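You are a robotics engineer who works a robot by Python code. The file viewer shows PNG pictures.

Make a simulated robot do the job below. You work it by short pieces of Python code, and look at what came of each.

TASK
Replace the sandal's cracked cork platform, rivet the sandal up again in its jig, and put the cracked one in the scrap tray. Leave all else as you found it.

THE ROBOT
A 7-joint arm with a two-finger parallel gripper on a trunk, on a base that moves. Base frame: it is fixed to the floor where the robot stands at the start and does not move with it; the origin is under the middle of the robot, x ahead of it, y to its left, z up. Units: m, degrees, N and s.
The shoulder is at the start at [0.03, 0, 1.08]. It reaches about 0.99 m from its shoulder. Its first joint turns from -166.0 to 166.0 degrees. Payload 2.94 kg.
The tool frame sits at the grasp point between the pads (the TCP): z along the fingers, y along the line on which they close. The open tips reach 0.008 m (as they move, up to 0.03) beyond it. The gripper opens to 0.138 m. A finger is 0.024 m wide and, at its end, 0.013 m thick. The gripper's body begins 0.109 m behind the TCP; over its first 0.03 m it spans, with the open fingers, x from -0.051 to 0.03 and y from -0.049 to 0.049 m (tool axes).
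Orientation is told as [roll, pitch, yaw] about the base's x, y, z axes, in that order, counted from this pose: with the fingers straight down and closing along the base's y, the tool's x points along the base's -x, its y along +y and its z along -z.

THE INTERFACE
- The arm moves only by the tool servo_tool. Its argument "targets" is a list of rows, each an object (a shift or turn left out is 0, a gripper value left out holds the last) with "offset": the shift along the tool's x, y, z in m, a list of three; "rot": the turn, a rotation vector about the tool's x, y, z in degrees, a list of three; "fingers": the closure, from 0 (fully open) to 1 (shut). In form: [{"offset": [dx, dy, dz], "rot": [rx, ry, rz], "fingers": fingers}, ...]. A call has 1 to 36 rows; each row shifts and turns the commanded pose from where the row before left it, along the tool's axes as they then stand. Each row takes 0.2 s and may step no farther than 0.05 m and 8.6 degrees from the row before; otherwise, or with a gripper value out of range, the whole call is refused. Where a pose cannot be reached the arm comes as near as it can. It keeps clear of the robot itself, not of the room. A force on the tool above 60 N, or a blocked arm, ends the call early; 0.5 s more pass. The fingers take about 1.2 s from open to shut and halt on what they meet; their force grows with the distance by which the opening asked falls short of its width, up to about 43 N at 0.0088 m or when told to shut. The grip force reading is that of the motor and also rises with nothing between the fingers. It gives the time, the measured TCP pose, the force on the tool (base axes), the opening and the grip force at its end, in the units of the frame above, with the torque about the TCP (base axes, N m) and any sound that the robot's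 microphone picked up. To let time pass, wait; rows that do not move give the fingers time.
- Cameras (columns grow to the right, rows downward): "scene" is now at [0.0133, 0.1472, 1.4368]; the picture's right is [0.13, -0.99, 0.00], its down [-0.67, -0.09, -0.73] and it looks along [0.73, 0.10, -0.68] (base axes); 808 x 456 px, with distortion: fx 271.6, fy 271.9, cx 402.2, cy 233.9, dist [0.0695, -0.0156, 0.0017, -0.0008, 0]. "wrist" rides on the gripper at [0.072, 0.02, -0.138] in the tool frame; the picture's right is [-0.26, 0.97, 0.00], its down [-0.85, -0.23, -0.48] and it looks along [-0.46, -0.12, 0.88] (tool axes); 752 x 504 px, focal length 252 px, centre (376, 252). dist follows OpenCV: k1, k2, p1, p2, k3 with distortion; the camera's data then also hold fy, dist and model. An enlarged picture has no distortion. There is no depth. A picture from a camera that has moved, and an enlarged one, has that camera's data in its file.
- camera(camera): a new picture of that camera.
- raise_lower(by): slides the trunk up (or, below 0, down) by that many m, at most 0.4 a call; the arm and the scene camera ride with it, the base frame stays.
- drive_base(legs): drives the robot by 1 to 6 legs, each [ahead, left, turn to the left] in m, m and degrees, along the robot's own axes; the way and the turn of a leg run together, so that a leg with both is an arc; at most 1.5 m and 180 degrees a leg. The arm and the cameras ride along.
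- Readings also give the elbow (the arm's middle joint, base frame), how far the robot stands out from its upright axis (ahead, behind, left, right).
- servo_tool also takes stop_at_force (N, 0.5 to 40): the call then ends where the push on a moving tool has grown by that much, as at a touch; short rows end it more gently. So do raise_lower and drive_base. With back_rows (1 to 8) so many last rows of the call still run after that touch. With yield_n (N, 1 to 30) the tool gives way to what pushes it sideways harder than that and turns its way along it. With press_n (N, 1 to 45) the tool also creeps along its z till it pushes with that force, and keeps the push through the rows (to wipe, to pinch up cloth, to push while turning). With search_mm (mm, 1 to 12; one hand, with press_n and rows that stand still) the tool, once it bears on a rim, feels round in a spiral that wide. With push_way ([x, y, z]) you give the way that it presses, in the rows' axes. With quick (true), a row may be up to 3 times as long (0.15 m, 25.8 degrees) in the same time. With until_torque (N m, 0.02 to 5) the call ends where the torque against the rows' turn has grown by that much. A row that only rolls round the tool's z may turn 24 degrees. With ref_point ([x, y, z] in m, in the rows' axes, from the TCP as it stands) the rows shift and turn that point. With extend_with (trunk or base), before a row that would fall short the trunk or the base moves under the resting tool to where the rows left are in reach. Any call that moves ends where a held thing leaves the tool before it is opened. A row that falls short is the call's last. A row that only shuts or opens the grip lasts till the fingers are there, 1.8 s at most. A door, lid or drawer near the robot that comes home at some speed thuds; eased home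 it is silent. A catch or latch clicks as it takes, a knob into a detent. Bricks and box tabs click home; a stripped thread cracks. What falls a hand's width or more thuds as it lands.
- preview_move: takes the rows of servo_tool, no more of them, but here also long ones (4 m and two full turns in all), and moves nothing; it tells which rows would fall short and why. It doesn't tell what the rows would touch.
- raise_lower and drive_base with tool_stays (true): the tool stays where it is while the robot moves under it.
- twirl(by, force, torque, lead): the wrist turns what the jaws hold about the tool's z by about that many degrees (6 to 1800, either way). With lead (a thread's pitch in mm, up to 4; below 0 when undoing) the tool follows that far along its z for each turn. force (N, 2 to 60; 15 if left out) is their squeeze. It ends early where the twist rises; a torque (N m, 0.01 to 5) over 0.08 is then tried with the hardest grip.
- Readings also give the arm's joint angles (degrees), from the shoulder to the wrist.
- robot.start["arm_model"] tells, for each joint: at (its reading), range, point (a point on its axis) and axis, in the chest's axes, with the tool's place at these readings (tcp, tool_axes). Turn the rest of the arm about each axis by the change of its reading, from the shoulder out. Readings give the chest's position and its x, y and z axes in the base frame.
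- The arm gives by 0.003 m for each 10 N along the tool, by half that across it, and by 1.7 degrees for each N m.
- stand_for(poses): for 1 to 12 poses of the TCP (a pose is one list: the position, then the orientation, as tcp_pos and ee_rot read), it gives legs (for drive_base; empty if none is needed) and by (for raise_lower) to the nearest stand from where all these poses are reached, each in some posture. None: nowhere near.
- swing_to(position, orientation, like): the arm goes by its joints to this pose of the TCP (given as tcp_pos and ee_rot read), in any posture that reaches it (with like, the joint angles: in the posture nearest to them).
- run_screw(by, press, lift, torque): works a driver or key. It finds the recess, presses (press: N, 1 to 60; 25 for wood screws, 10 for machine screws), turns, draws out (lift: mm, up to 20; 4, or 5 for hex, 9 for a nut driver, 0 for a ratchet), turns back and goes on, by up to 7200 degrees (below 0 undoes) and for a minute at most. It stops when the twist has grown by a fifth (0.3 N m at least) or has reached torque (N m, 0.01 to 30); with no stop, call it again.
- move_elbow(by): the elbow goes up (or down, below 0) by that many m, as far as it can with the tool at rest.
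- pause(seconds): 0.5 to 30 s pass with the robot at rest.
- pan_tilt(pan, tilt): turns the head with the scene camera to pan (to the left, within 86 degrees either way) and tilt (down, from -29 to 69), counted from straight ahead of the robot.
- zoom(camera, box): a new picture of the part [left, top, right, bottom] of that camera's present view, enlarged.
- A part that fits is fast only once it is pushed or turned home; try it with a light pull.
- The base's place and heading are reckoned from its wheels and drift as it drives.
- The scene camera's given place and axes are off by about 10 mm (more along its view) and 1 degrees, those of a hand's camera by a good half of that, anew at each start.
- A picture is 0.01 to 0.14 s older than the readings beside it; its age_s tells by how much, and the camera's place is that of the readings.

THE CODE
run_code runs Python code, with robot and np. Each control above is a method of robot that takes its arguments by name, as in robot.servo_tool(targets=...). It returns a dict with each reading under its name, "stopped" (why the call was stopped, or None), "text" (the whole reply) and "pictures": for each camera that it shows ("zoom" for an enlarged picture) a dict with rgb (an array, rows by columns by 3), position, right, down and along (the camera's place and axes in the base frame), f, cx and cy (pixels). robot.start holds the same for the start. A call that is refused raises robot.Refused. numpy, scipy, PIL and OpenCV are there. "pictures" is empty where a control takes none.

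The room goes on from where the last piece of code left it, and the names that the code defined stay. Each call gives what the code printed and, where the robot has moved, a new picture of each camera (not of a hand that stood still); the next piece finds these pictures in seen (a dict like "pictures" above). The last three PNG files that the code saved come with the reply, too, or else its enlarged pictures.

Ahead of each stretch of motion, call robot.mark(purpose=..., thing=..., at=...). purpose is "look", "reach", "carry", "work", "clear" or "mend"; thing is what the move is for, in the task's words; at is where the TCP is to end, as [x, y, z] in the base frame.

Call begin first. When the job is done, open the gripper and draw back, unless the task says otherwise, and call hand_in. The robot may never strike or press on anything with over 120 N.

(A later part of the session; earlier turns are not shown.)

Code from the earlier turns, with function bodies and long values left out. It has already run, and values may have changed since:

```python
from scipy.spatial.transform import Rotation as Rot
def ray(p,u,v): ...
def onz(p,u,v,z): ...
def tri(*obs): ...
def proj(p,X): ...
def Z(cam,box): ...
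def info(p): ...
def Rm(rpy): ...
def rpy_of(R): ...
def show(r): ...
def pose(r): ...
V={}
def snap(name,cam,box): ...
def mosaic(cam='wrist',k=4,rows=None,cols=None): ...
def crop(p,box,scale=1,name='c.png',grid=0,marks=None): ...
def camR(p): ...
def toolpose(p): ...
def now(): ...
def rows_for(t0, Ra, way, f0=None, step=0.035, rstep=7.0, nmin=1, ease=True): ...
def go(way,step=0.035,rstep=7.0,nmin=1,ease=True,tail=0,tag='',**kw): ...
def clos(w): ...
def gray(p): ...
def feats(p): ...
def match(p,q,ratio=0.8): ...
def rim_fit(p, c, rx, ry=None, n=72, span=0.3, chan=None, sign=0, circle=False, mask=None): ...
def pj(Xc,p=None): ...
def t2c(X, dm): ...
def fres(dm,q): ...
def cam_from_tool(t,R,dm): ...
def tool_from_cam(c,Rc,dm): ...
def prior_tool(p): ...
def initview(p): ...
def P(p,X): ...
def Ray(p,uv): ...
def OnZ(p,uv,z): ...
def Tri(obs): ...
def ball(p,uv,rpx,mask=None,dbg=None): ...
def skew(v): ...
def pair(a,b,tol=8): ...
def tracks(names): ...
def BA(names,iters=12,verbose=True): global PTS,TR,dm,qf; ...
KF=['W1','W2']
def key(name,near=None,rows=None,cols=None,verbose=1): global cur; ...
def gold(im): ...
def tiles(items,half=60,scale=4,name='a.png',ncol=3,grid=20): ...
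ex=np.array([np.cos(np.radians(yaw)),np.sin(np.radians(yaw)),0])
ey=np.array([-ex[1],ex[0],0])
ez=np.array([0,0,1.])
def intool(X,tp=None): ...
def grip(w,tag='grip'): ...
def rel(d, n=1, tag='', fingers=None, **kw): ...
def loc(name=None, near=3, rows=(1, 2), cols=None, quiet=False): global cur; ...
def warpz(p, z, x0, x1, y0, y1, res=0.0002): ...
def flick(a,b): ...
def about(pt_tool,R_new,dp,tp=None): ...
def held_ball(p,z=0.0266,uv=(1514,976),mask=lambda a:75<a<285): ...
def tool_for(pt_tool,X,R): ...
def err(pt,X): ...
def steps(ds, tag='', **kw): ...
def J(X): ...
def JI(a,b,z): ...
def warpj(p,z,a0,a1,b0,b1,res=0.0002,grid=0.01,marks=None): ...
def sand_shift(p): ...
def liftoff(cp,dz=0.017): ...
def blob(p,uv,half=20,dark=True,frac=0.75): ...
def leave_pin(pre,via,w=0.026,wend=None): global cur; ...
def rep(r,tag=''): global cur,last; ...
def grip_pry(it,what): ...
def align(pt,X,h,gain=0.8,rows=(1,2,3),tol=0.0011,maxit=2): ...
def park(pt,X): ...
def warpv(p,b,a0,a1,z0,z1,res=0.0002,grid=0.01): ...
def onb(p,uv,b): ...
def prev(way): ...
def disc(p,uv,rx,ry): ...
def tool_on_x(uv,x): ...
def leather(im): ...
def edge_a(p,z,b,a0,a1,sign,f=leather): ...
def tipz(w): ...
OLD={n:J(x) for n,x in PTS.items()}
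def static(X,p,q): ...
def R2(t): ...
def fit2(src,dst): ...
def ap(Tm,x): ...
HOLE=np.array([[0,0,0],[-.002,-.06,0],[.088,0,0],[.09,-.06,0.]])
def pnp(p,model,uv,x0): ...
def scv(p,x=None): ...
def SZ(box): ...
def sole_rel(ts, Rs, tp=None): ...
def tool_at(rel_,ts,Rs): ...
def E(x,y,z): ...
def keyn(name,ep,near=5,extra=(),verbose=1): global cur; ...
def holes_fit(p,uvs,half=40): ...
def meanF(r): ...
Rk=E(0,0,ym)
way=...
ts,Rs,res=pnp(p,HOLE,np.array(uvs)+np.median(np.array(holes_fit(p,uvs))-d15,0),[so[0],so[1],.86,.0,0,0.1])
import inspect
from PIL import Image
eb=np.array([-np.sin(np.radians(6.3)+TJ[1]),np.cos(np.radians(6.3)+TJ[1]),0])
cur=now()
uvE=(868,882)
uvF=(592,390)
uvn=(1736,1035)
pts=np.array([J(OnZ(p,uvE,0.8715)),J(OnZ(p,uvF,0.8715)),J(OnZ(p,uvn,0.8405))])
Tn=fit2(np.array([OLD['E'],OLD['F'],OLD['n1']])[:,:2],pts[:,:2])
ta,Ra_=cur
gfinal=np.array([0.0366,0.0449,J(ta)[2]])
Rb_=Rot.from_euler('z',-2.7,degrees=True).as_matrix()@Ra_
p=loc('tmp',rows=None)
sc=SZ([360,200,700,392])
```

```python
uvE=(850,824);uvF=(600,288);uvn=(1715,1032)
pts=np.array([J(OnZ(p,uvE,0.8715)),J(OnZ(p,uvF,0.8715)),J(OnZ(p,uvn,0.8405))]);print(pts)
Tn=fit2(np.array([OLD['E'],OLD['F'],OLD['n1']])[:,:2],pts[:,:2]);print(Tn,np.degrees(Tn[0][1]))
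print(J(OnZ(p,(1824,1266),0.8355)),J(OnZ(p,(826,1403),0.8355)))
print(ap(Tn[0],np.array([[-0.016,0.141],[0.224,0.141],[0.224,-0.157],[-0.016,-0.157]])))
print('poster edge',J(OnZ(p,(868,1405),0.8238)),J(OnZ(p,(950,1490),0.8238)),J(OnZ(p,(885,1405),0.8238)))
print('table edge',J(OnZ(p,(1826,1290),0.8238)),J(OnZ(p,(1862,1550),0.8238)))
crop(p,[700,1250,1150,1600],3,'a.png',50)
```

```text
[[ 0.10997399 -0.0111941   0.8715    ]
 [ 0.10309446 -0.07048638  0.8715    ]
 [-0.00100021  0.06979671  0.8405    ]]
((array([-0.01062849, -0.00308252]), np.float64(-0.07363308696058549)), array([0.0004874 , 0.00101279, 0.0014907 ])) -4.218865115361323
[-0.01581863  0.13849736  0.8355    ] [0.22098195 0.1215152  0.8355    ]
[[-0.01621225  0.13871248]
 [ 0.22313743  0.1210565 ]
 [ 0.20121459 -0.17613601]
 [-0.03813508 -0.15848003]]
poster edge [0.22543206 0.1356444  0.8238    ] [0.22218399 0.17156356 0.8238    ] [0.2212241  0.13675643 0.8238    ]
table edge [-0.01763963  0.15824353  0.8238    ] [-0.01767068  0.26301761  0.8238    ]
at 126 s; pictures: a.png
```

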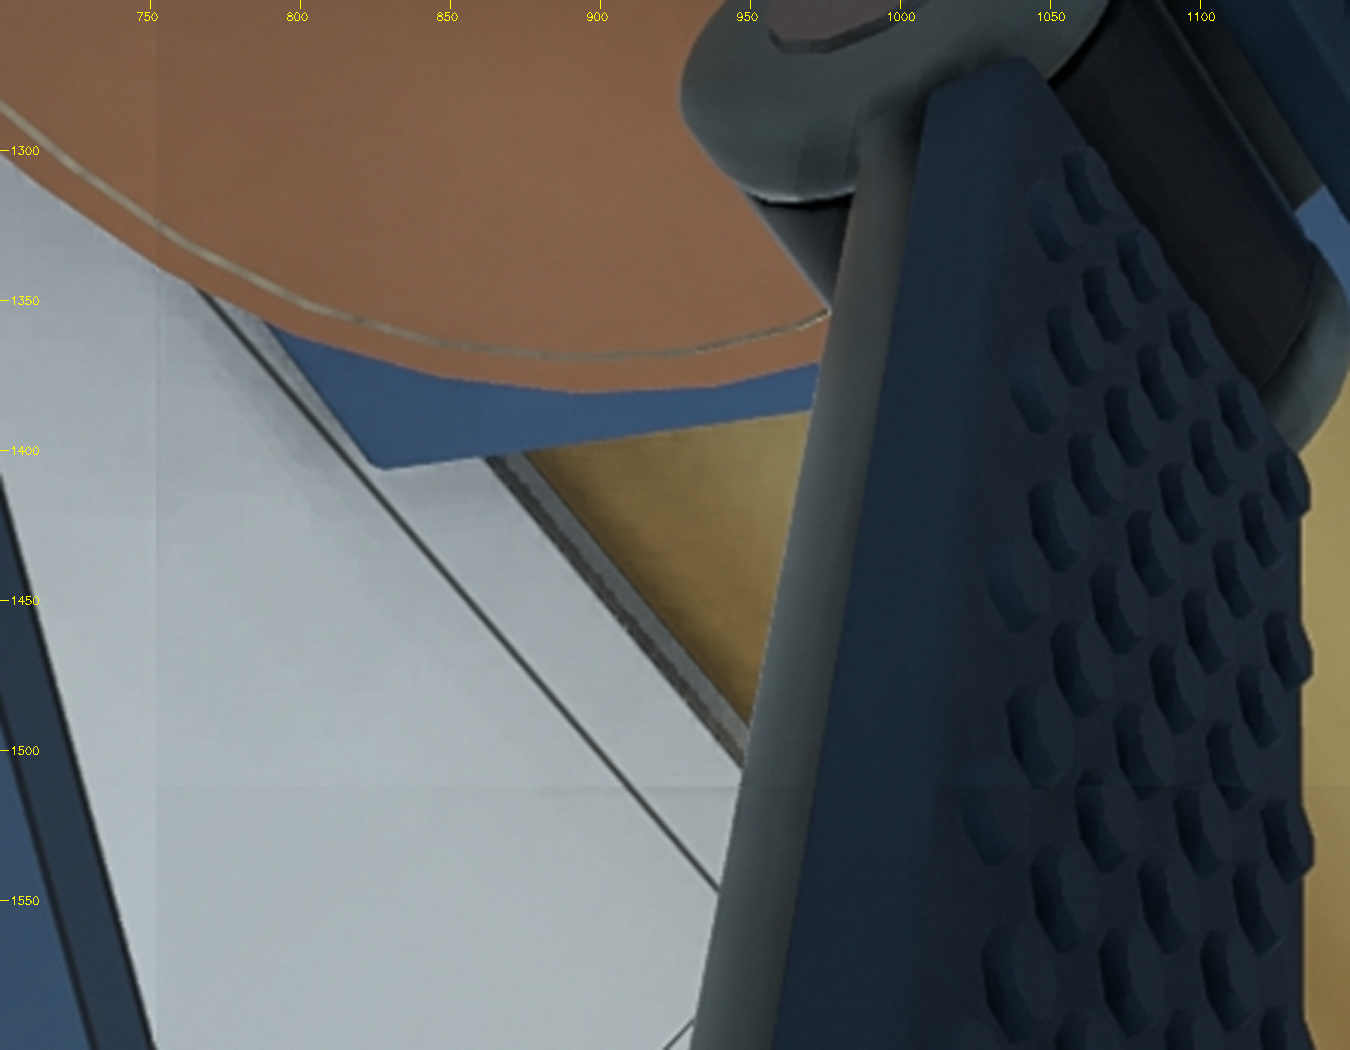

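```python
ta,Ra_=cur
Rb_=Rot.from_euler('z',3.2,degrees=True).as_matrix()@Ra_
r=go([(ta+0.0035*ex-0.018*ey,Rb_,None)],step=0.005,tag='square',stop_at_force=40)
p=loc('tmp',rows=None)
crop(p,[0,0,2300,1700],0.55,'a.png',100)
print(J(cur[0]))
sc=SZ([360,200,700,392]); Image.fromarray(sc['rgb']).save('b.png')
```

```text
square t 127.1 pos [0.6213 0.0959 0.8647] rpy [ 0.73 -1.26 99.03] F [-12.8, 8.0, -0.1] M [0.04, 0.2, -1.52] w 0.0856 g 38.0 q [8.0, 23.3, 25.5, 123.8, -14.3, 36.4, -65.5] stop  ['stops so far: 1, the hardest at 68 N']
loc [0.621  0.0957 0.864 ] [ 0.76 -1.14 99.04] -prior [-0.2 -0.2 -0. ] inl 330 / 365 med 0.27
[0.03397492 0.0370956  0.8640025 ]
at 127 s; pictures: scene, wrist, a.png, b.png
```

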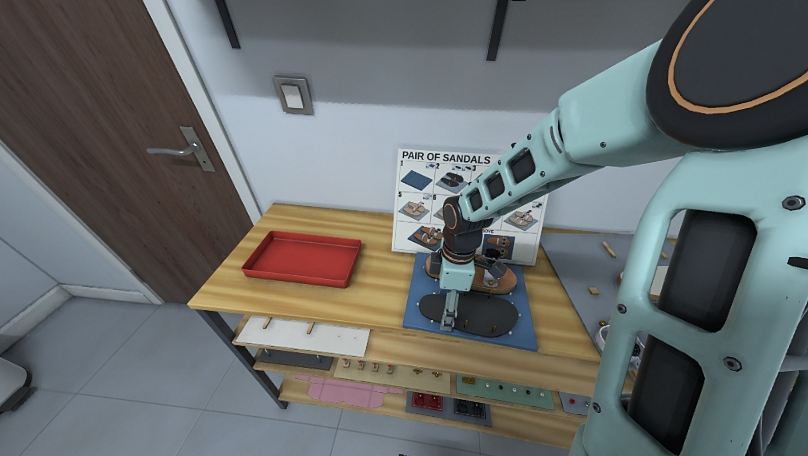

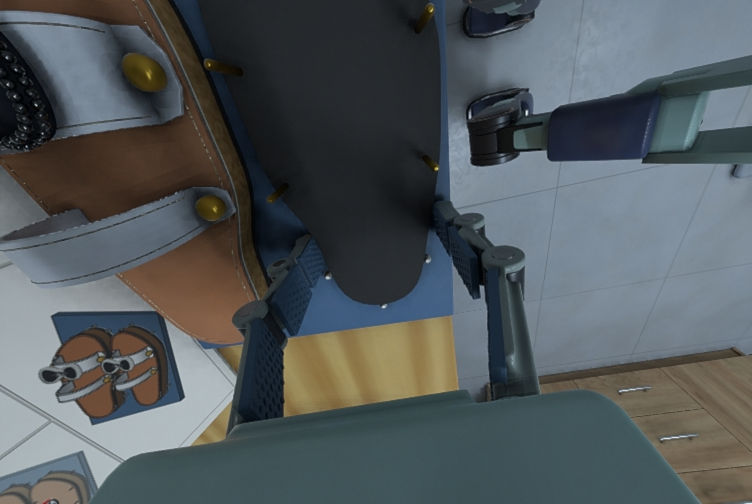

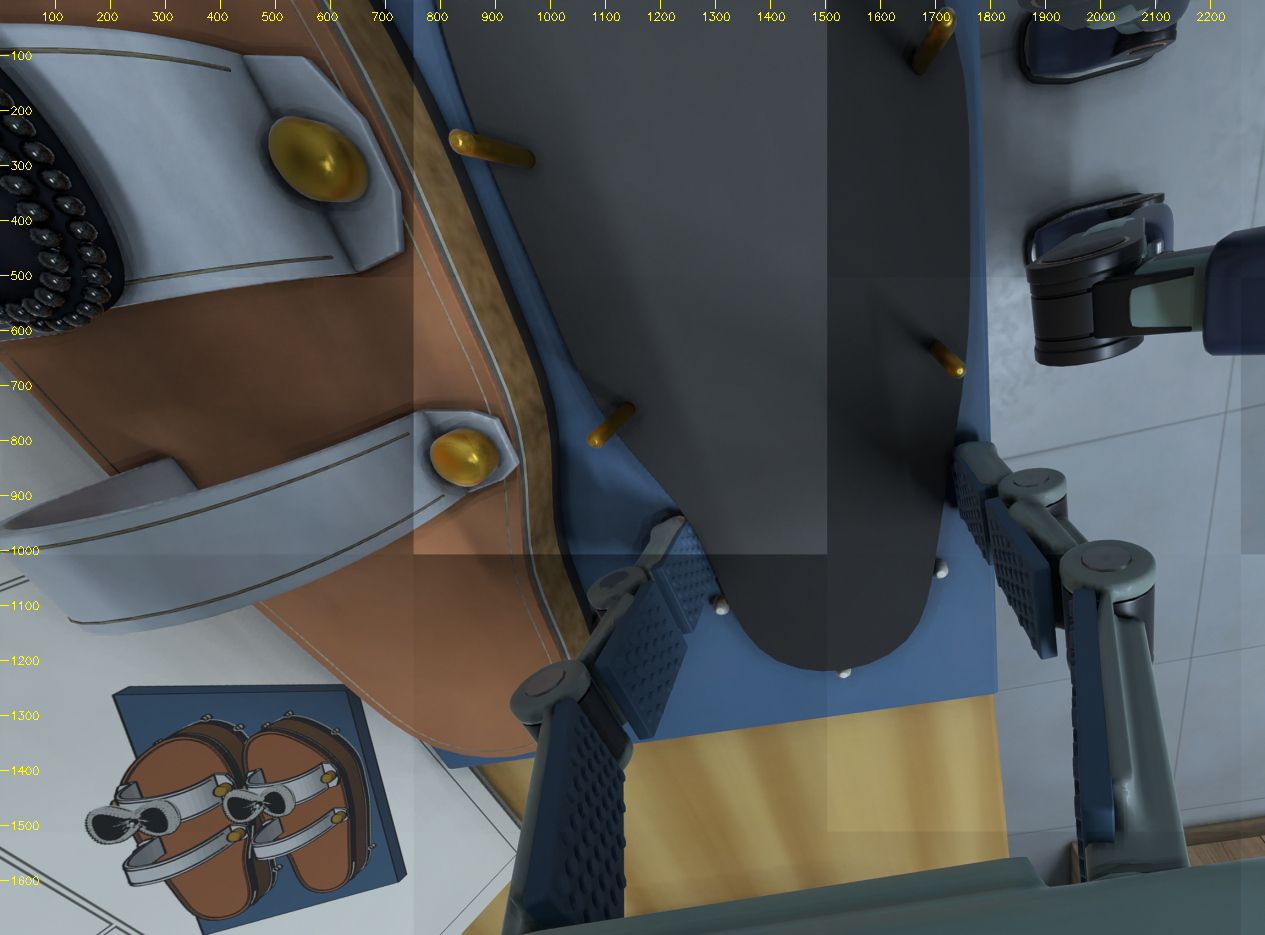

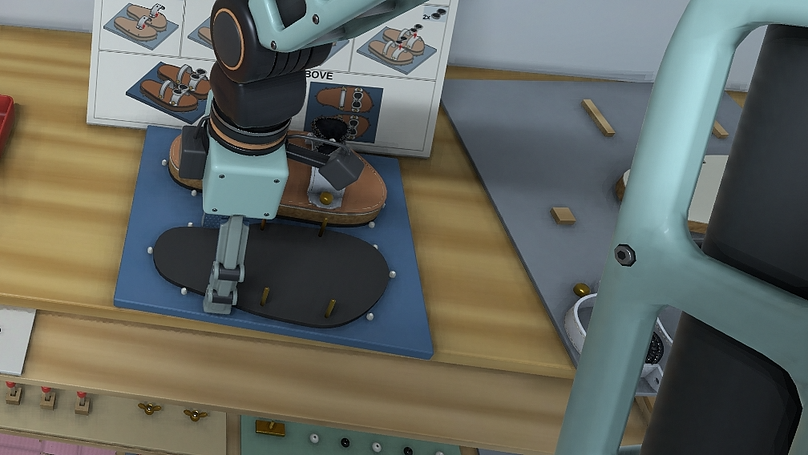

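```python
for n in KF: print(n,V[n].get('ep'),np.round(J(V[n]['tool'][0])*1000,1),np.round(rpy_of(V[n]['tool'][1]),1),V[n]['grip'])
uvE=(843,831);uvF=(583,288);uvn=(1708,1032)
pts=np.array([J(OnZ(p,uvE,0.8715)),J(OnZ(p,uvF,0.8715)),J(OnZ(p,uvn,0.8405))])
Tn=fit2(np.array([OLD['E'],OLD['F'],OLD['n1']])[:,:2],pts[:,:2]);print(Tn,np.degrees(Tn[0][1]))
ims=[warpj(V[n],0.835,-0.06,0.40,-0.70,-0.22,res=0.0007,grid=0.05) for n in ['W19','W20']]
Image.fromarray(np.hstack(ims)).save('a.png')
ims=[warpj(V[n],0.835,-0.06,0.40,-0.70,-0.22,res=0.0007,grid=0.05) for n in ['W17','W18']]
Image.fromarray(np.hstack(ims)).save('b.png')
```

```text
W1 0 [ 5.7400e+01 -6.0000e-01  1.0509e+03] [-0.  -0.   6.2] 0.138
W2 0 [-5.600e+00  9.000e-01  9.765e+02] [-0.1 -0.1  6.7] 0.0275
W3 0 [ -8.4  -1.2 923.9] [-0.1  0.2  6.2] 0.0275
W4 0 [-7.200e+00 -3.000e-01  8.978e+02] [-0.1  0.1  6.3] 0.0275
W5 0 [  29.2 -268.6  878.7] [0.2 0.2 6.2] 0.0134
W6 0 [  29.2 -274.8  869.1] [0.2 0.2 6.2] 0.0134
W7 0 [-12.6 -60.7 914.1] [0.  0.1 6.7] 0.0262
W8 0 [  34.6 -321.5  869.4] [-0.  -0.3  6.6] 0.0135
W9 0 [ 99.2 -59.7 917.2] [-0.  -0.3  6.2] 0.026
W10 0 [  95.8 -326.4  872.6] [-0.1 -0.1  6.2] 0.0136
W11 0 [9.400e+01 9.000e-01 9.139e+02] [-0.1 -0.   6.6] 0.0259
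W12 0 [  98.1 -272.7  870.7] [-0.4  0.1  6.3] 0.0134
W13 0 [ 42.7  26.6 897.8] [ 0.2 -0.3 96.4] 0.106
W14 0 [ 43.8  27.8 870.2] [ 0.1  0.2 96.4] 0.106
W15 1 [  44.3 -138.6  929. ] [-0.4 -2.3 97.9] 0.108
W16 2 [  17.2 -124.3  881.5] [ -0.7  21.6 109. ] 0.108
W17 2 [  14.9 -123.5  872.1] [ -0.8  25.9 108.9] 0.108
W18 2 [  15.  -123.8  900.3] [ -0.8  25.8 108.9] 0.108
W19 2 [  53.2 -524.3  870.2] [-1.000e-01  2.620e+01  1.098e+02] 0.108
W20 2 [  53.6 -525.2  852.4] [-1.000e-01  2.610e+01  1.098e+02] 0.108
W21 2 [ 12.9 -90.1 883.1] [-1.000e-01 -1.000e-01  1.032e+02] 0.1016
((array([-0.00802761, -0.00842918]), np.float64(-0.048482522016390896)), array([0.00052455, 0.00108716, 0.00157522])) -2.777843891689292
at 127 s; pictures: a.png, b.png
```

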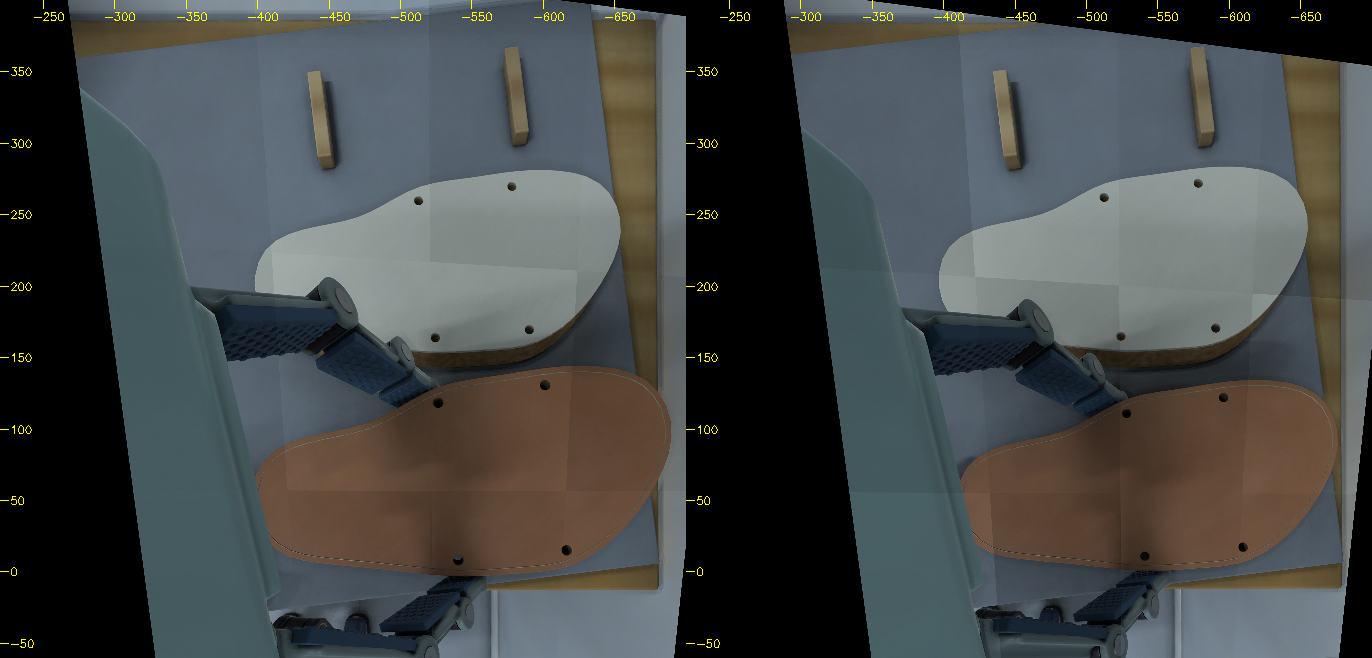

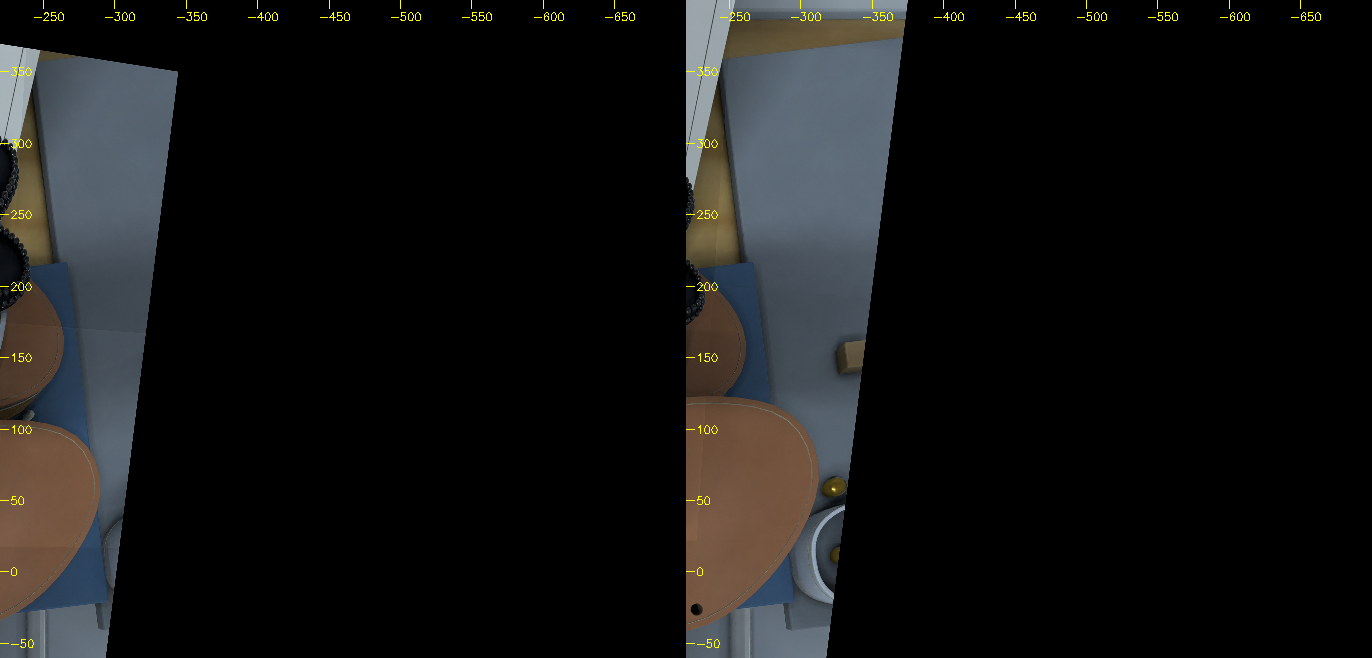

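```python
robot.mark(purpose='clear',thing='outsole in the jig',at=(cur[0]+0.06*ez).tolist())
ta,Ra_=cur
Rb_=Rot.from_euler('z',-2.6,degrees=True).as_matrix()@Ra_
rows=rows_for(ta,Ra_,[(ta+np.array([-0.0025,0.003,0.0003]),Rb_,None)],None,0.005,7,nmin=2)+[{'fingers':clos(0.102)}]
r=robot.servo_tool(targets=rows);rep(r,'release')
p=keyn('W22',3)
crop(p,[0,0,2300,1700],0.55,'a.png',100)
print(J(cur[0]))
```

```text
release t 128.4 pos [0.6263 0.0947 0.8638] rpy [ -0.33  -0.74 100.  ] F [-0.8, -0.9, 0.4] M [-0.02, 0.01, -0.01] w 0.1016 g 0.1 q [7.4, 23.0, 25.2, 124.0, -15.4, 35.6, -65.2] stop  ['stops so far: 1, the hardest at 68 N']
W22 tool [0.6255 0.0958 0.8639] [-0.32 -0.72 99.98] -prior mm [-0.89  0.18  0.11] inl 604 / 618 med 0.08
dm [ 3.17  2.5  -0.53] [ 0.354 -0.827  0.045] sd [0.17 0.09 0.37 0.4  0.48 0.47]
[0.03845977 0.036654   0.86393005]
at 128 s; pictures: scene, wrist, a.png
```

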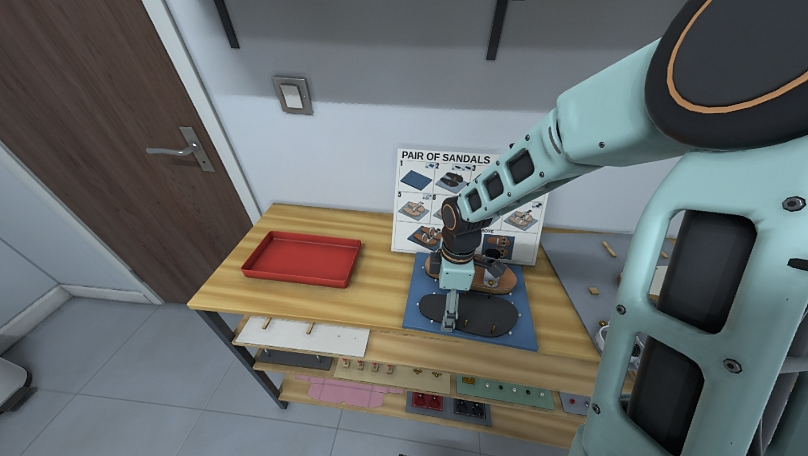

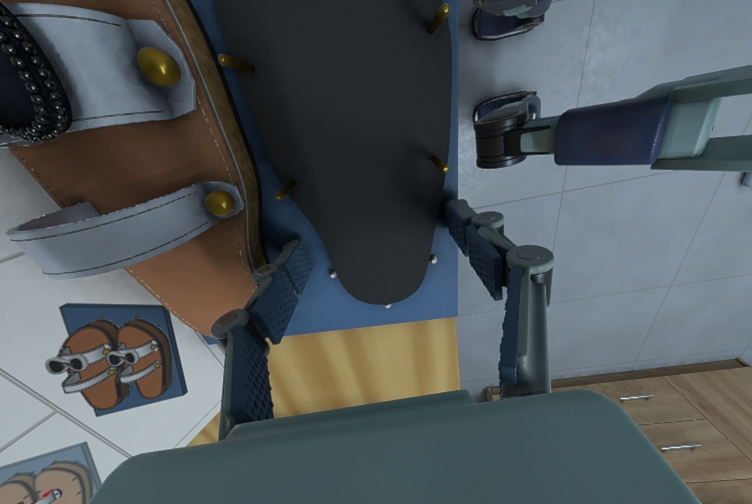

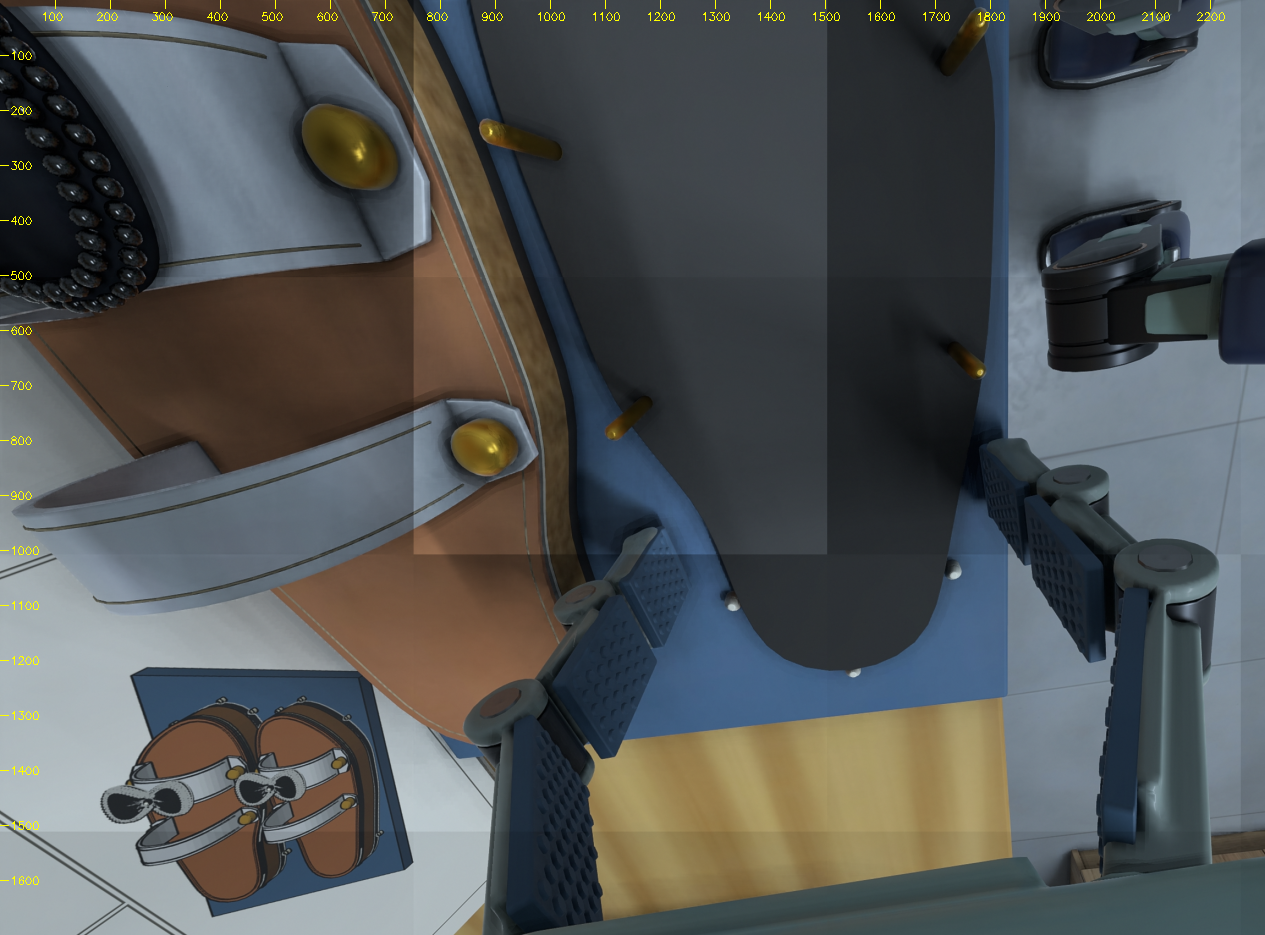

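```python
tips={'A':(1780,674),'B':(1780,28),'C':(1112,786),'D':(884,232)}
bases={'A':(1738,632),'B':(1722,122),'C':(1172,730),'D':(1008,274)}
tiles([(p,(np.array(tips[k])+np.array(bases[k]))/2,[tips[k],bases[k]]) for k in 'ABCD'],half=90,scale=3.6,ncol=2)
for k in 'ABCD': print(k,np.round(J(OnZ(p,tips[k],0.8695))*1000,1),np.round(J(OnZ(p,bases[k],0.8422))*1000,1))
sc=SZ([400,250,560,340]); Image.fromarray(sc['rgb']).save('b.png')
print(HOLE)
```

```text
A [ -6.8  -7.1 869.5] [ -6.9  -7.5 842.2]
B [-10.8 -68.1 869.5] [-10.1 -66.7 842.2]
C [ 81.9 -10.3 869.5] [ 81.6 -10.6 842.2]
D [ 82.1 -71.  869.5] [ 81.2 -70.1 842.2]
[[ 0.     0.     0.   ]
 [-0.002 -0.06   0.   ]
 [ 0.088  0.     0.   ]
 [ 0.09  -0.06   0.   ]]
at 128 s; pictures: a.png, b.png
```

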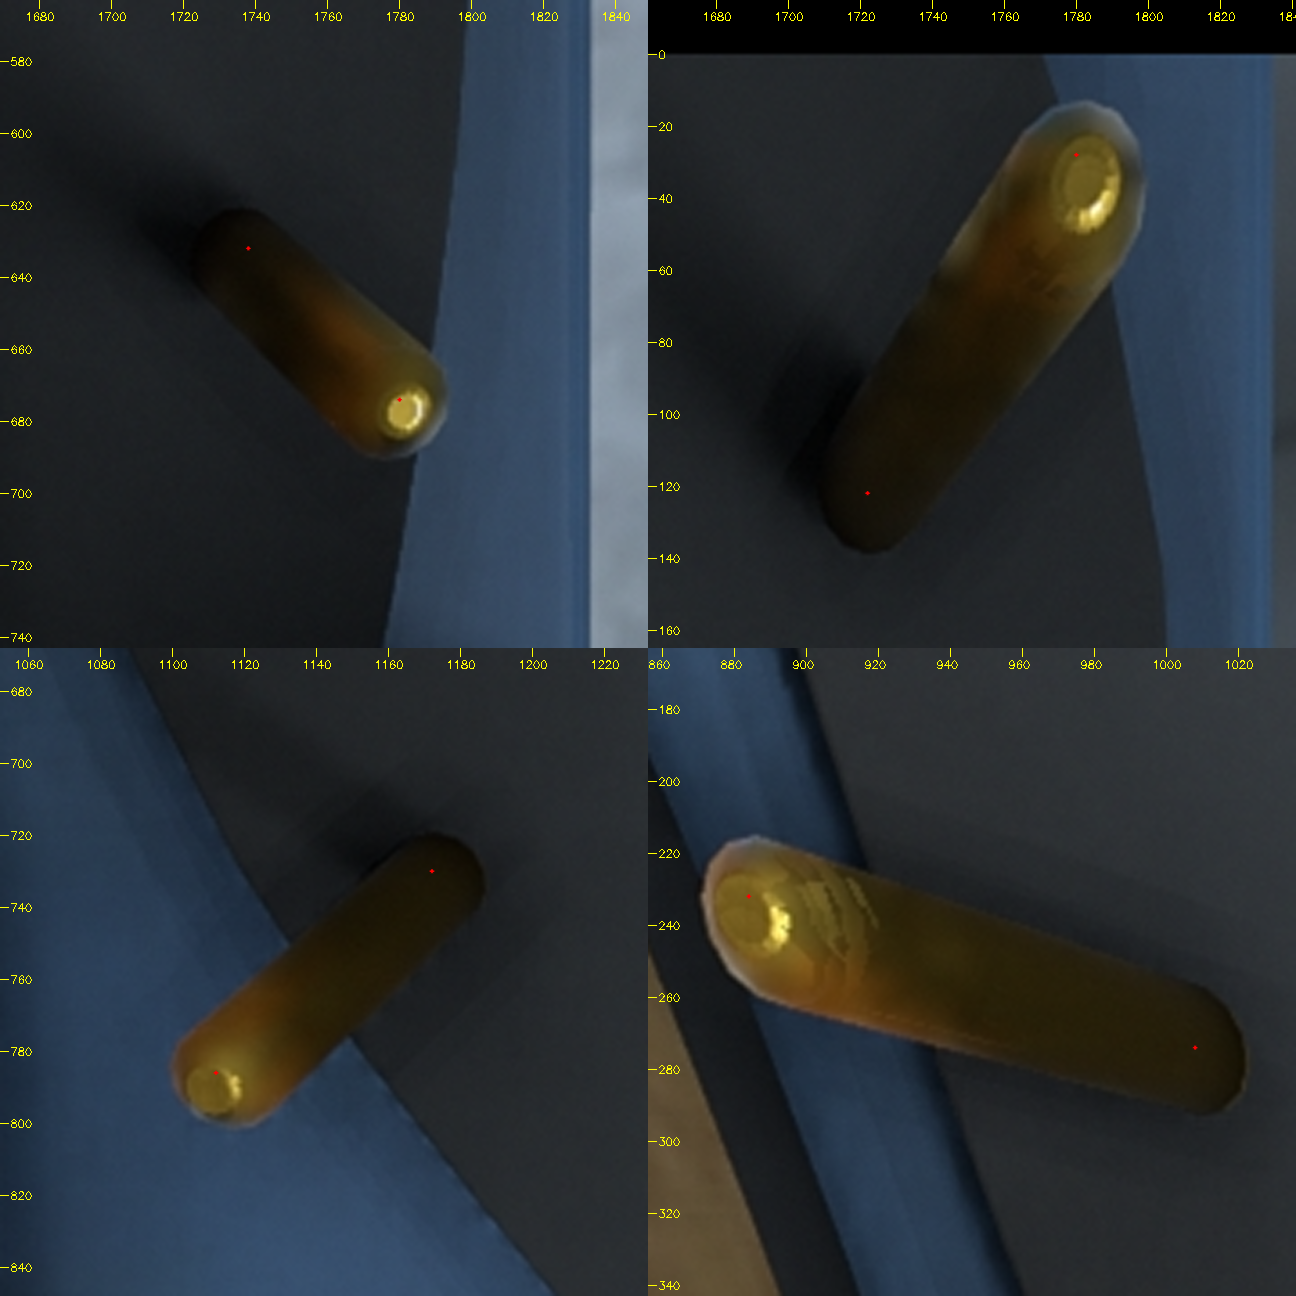

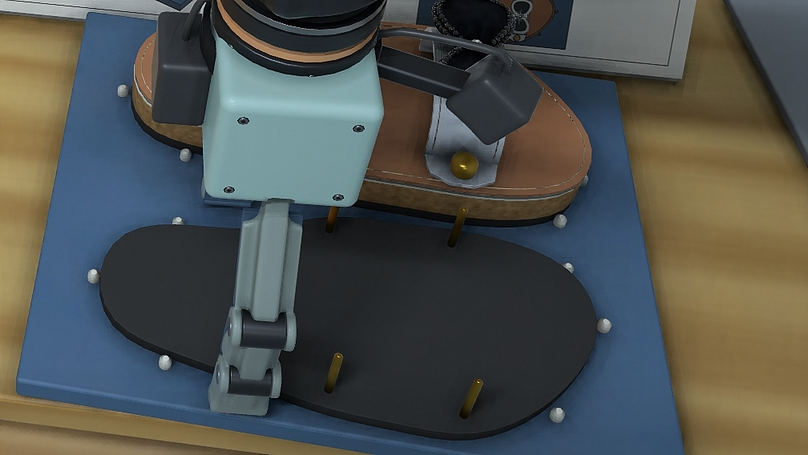

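```python
tipuv=np.array([(1780.6,677.2),(1782.0,34.5),(1110,790.7),(882.7,236)])
PT=np.array([J(OnZ(V['W22'],u,0.8708)) for u in tipuv]);print(np.round(PT*1000,1))
TP,res_=fit2(HOLE,PT);print(TP,np.degrees(TP[1]),res_*1000)
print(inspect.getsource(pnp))
ts,Rs=pnp(V['W22'],HOLE,tipuv,np.array([-0.007,-0.007,0.8708,0,0,-0.04]));print(ts,Rot.from_matrix(Rs).as_euler('xyz',degrees=True))
BLK=np.array([0.151,-0.342])
Rk=Rm([0,0,96.3+6.4])
way=[(JI(0.038,0.036,0.915),cur[1],None),(JI(0.040,0.02,0.948),cur[1],None),(JI(0.055,-0.07,0.955),Rk,clos(0.045)),(JI(0.13,-0.27,0.945),Rk,None),(JI(*BLK,0.915),Rk,None),(JI(*BLK,0.892),Rk,None)]
prev(way)
```

```text
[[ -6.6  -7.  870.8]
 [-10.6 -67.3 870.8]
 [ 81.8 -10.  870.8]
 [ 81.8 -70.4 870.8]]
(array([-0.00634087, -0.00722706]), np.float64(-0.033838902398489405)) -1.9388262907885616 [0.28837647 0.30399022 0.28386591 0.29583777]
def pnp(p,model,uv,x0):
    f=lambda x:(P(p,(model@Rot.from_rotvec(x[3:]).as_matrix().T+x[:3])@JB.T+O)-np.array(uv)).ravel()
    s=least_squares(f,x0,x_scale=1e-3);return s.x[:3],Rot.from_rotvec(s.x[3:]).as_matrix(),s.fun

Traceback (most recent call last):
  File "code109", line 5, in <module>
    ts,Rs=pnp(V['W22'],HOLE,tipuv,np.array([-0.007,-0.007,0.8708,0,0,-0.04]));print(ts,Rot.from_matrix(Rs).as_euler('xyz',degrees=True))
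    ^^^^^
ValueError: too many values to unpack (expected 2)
at 128 s; pictures: none, as the robot has not moved
```

```python
ts,Rs,e_=pnp(V['W22'],HOLE,tipuv,np.array([-0.007,-0.007,0.8708,0,0,-0.04]));print(ts,Rot.from_matrix(Rs).as_euler('xyz',degrees=True),e_)
BLK=np.array([0.151,-0.342])
Rk=Rm([0,0,96.3+6.4])
way=[(JI(0.038,0.036,0.915),cur[1],None),(JI(0.040,0.02,0.950),cur[1],None),(JI(0.055,-0.07,0.958),Rk,clos(0.045)),(JI(0.13,-0.27,0.945),Rk,None),(JI(*BLK,0.915),Rk,None),(JI(*BLK,0.892),Rk,None)]
prev(way)
robot.mark(purpose='mend',thing='displaced mat',at=JI(*BLK,0.8593).tolist())
r=go(way,tag='to block')
p=keyn('W23',3,extra=('W18','W19','W20'))
crop(p,[0,0,3008,2016],0.45,'a.png',200)
print(J(cur[0]))
```

```text
[-0.00640807 -0.00724112  0.87154932] [-0.01122509  0.05227871 -1.93971315] [ 0.0769895  -0.08716704  0.07058753  0.04732562 -0.1315436  -0.1400238
 -0.0375951   0.13003822]
every row is in reach
to block t 132.2 pos [ 0.7786 -0.2693  0.8902] rpy [ 3.8000e-01 -1.0000e-02  1.0273e+02] F [-0.7, -0.1, -0.7] M [0.03, 0.0, 0.01] w 0.0453 g 0.0 q [39.3, 41.0, 15.1, 84.7, -12.2, 56.3, -117.5] stop  ['stops so far: 1, the hardest at 68 N']
W23 tool [ 0.7783 -0.2684  0.8896] [ 4.0000e-01 -1.0000e-02  1.0278e+02] -prior mm [-0.5  -0.09 -0.08] inl 3 / 5 med 0.63
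dm [ 3.16  2.49 -0.51] [ 0.352 -0.829  0.041] sd [0.17 0.09 0.37 0.4  0.48 0.47]
[ 0.15036054 -0.3421099   0.88961742]
at 132 s; pictures: scene, wrist, a.png
```

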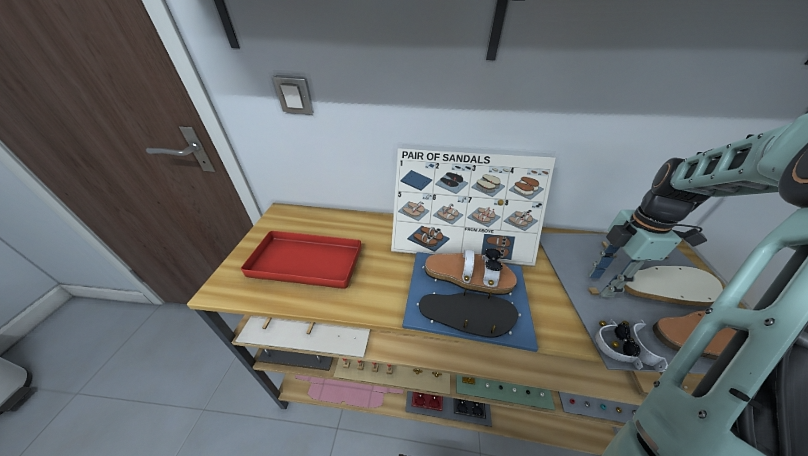

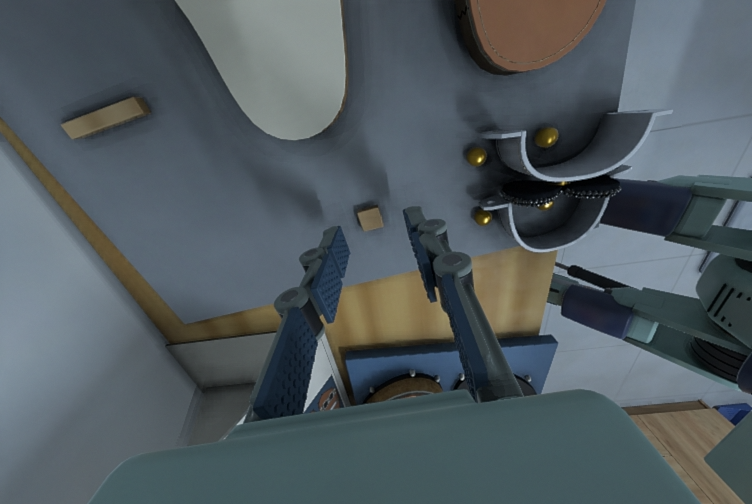

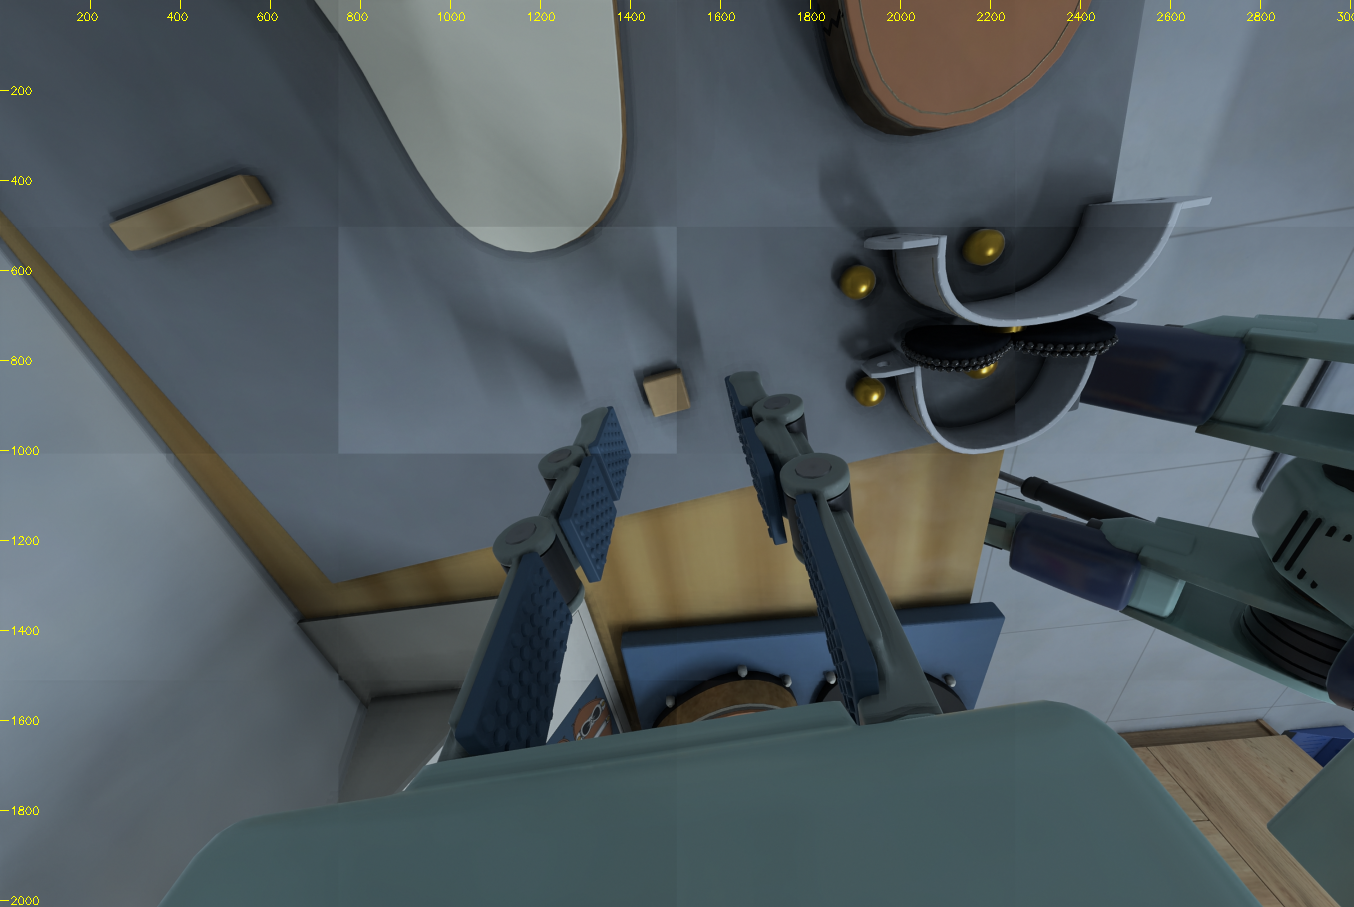

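```python
POST0=ts.copy();POSTR=Rs.copy()
crop(p,[1380,770,1600,960],4,'a.png',20)
crop(p,[1820,380,2740,1060],1.4,'b.png',50)
Image.fromarray(warpj(p,0.8355,0.12,0.18,-0.37,-0.31,res=0.0001)).save('c.png')
```

```text
at 132 s; pictures: a.png, b.png, c.png
```

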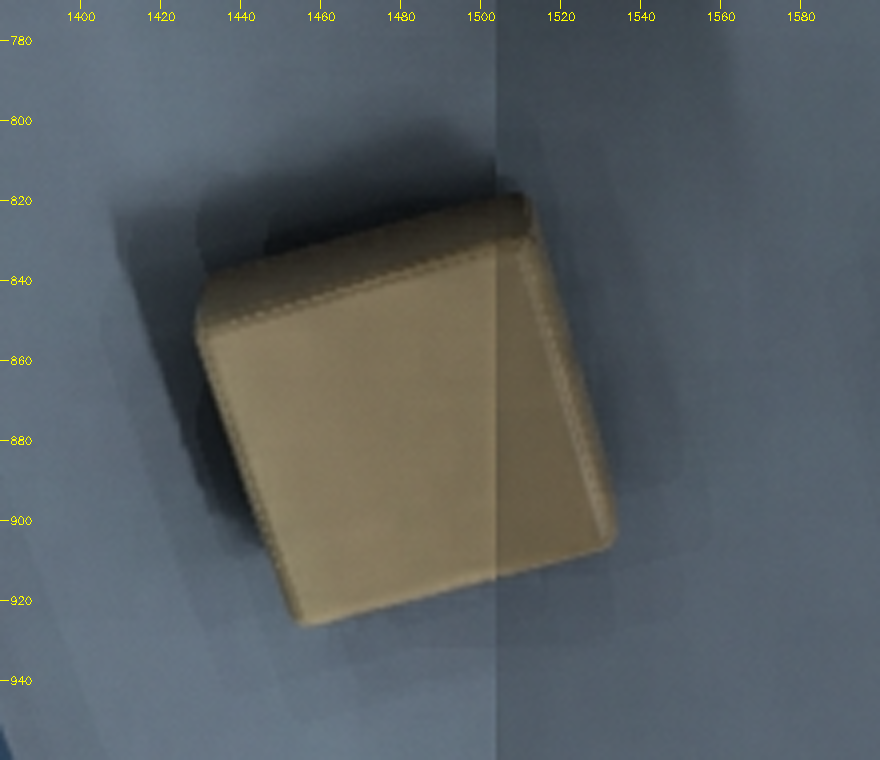

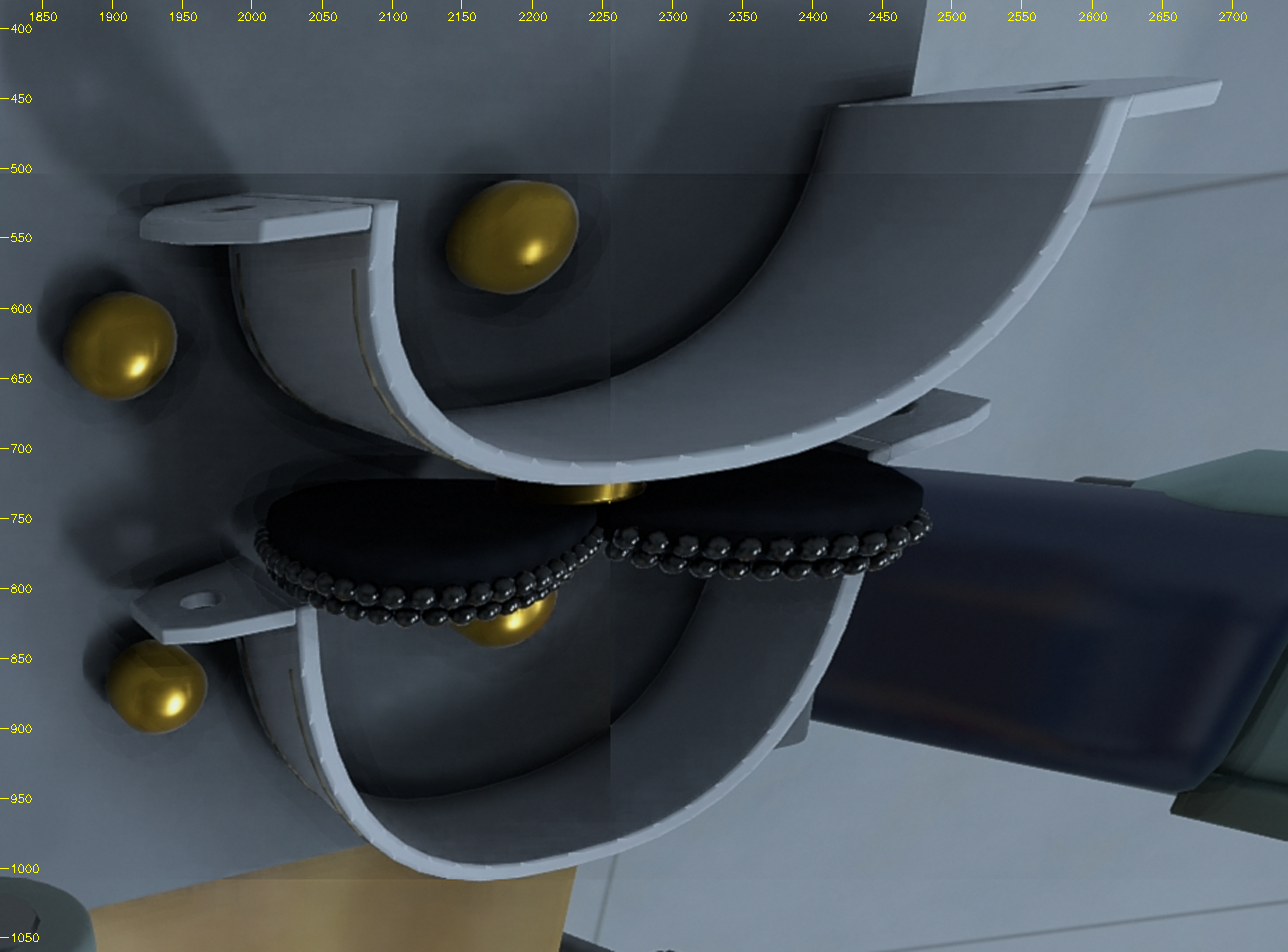

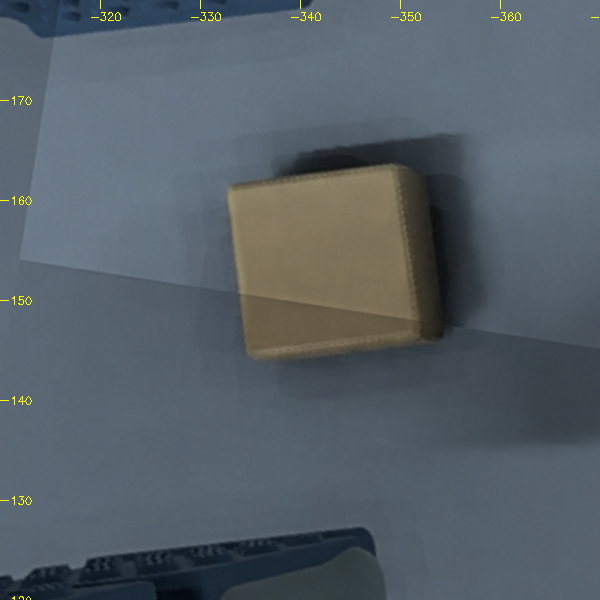

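```python
BLK=np.array([0.1538,-0.3424])
r=go([(JI(*BLK,0.868),Rk,clos(0.034)),(JI(*BLK,0.8600),Rk,None)],step=0.012,tag='down',stop_at_force=4)
print(J(cur[0]))
r=grip(0.008)
p=mosaic();initview(p)
crop(p,[1100,600,2000,1200],1.2,'a.png',50)
print(J(p['tool'][0]) if 'tool' in p else J(cur[0]))
```

```text
down t 133.9 pos [ 0.7824 -0.2699  0.8626] rpy [-2.1000e-01  3.0000e-02  1.0278e+02] F [0.5, 0.8, 0.8] M [0.02, 0.01, 0.01] w 0.0337 g 0.1 q [39.2, 43.6, 14.8, 84.9, -12.7, 53.1, -117.3] stop  ['stops so far: 1, the hardest at 68 N']
[ 0.15428712 -0.34407319  0.86262611]
grip t 135.1 pos [ 0.7837 -0.2708  0.8628] rpy [-9.0000e-02 -3.0000e-02  1.0288e+02] F [0.8, -0.1, 1.5] M [-0.03, 0.01, 0.01] w 0.0071 g 0.0 q [39.2, 43.5, 14.8, 84.9, -12.6, 53.2, -117.3] stop stopped in row 1: the held thing left the tool; the commande ['mean force: [-0.39, 0.0, 1.42]', 'stops so far: 1, the hardest at 68 N']
[ 0.15553088 -0.34511244  0.86277278]
at 135 s; pictures: scene, wrist, a.png
```

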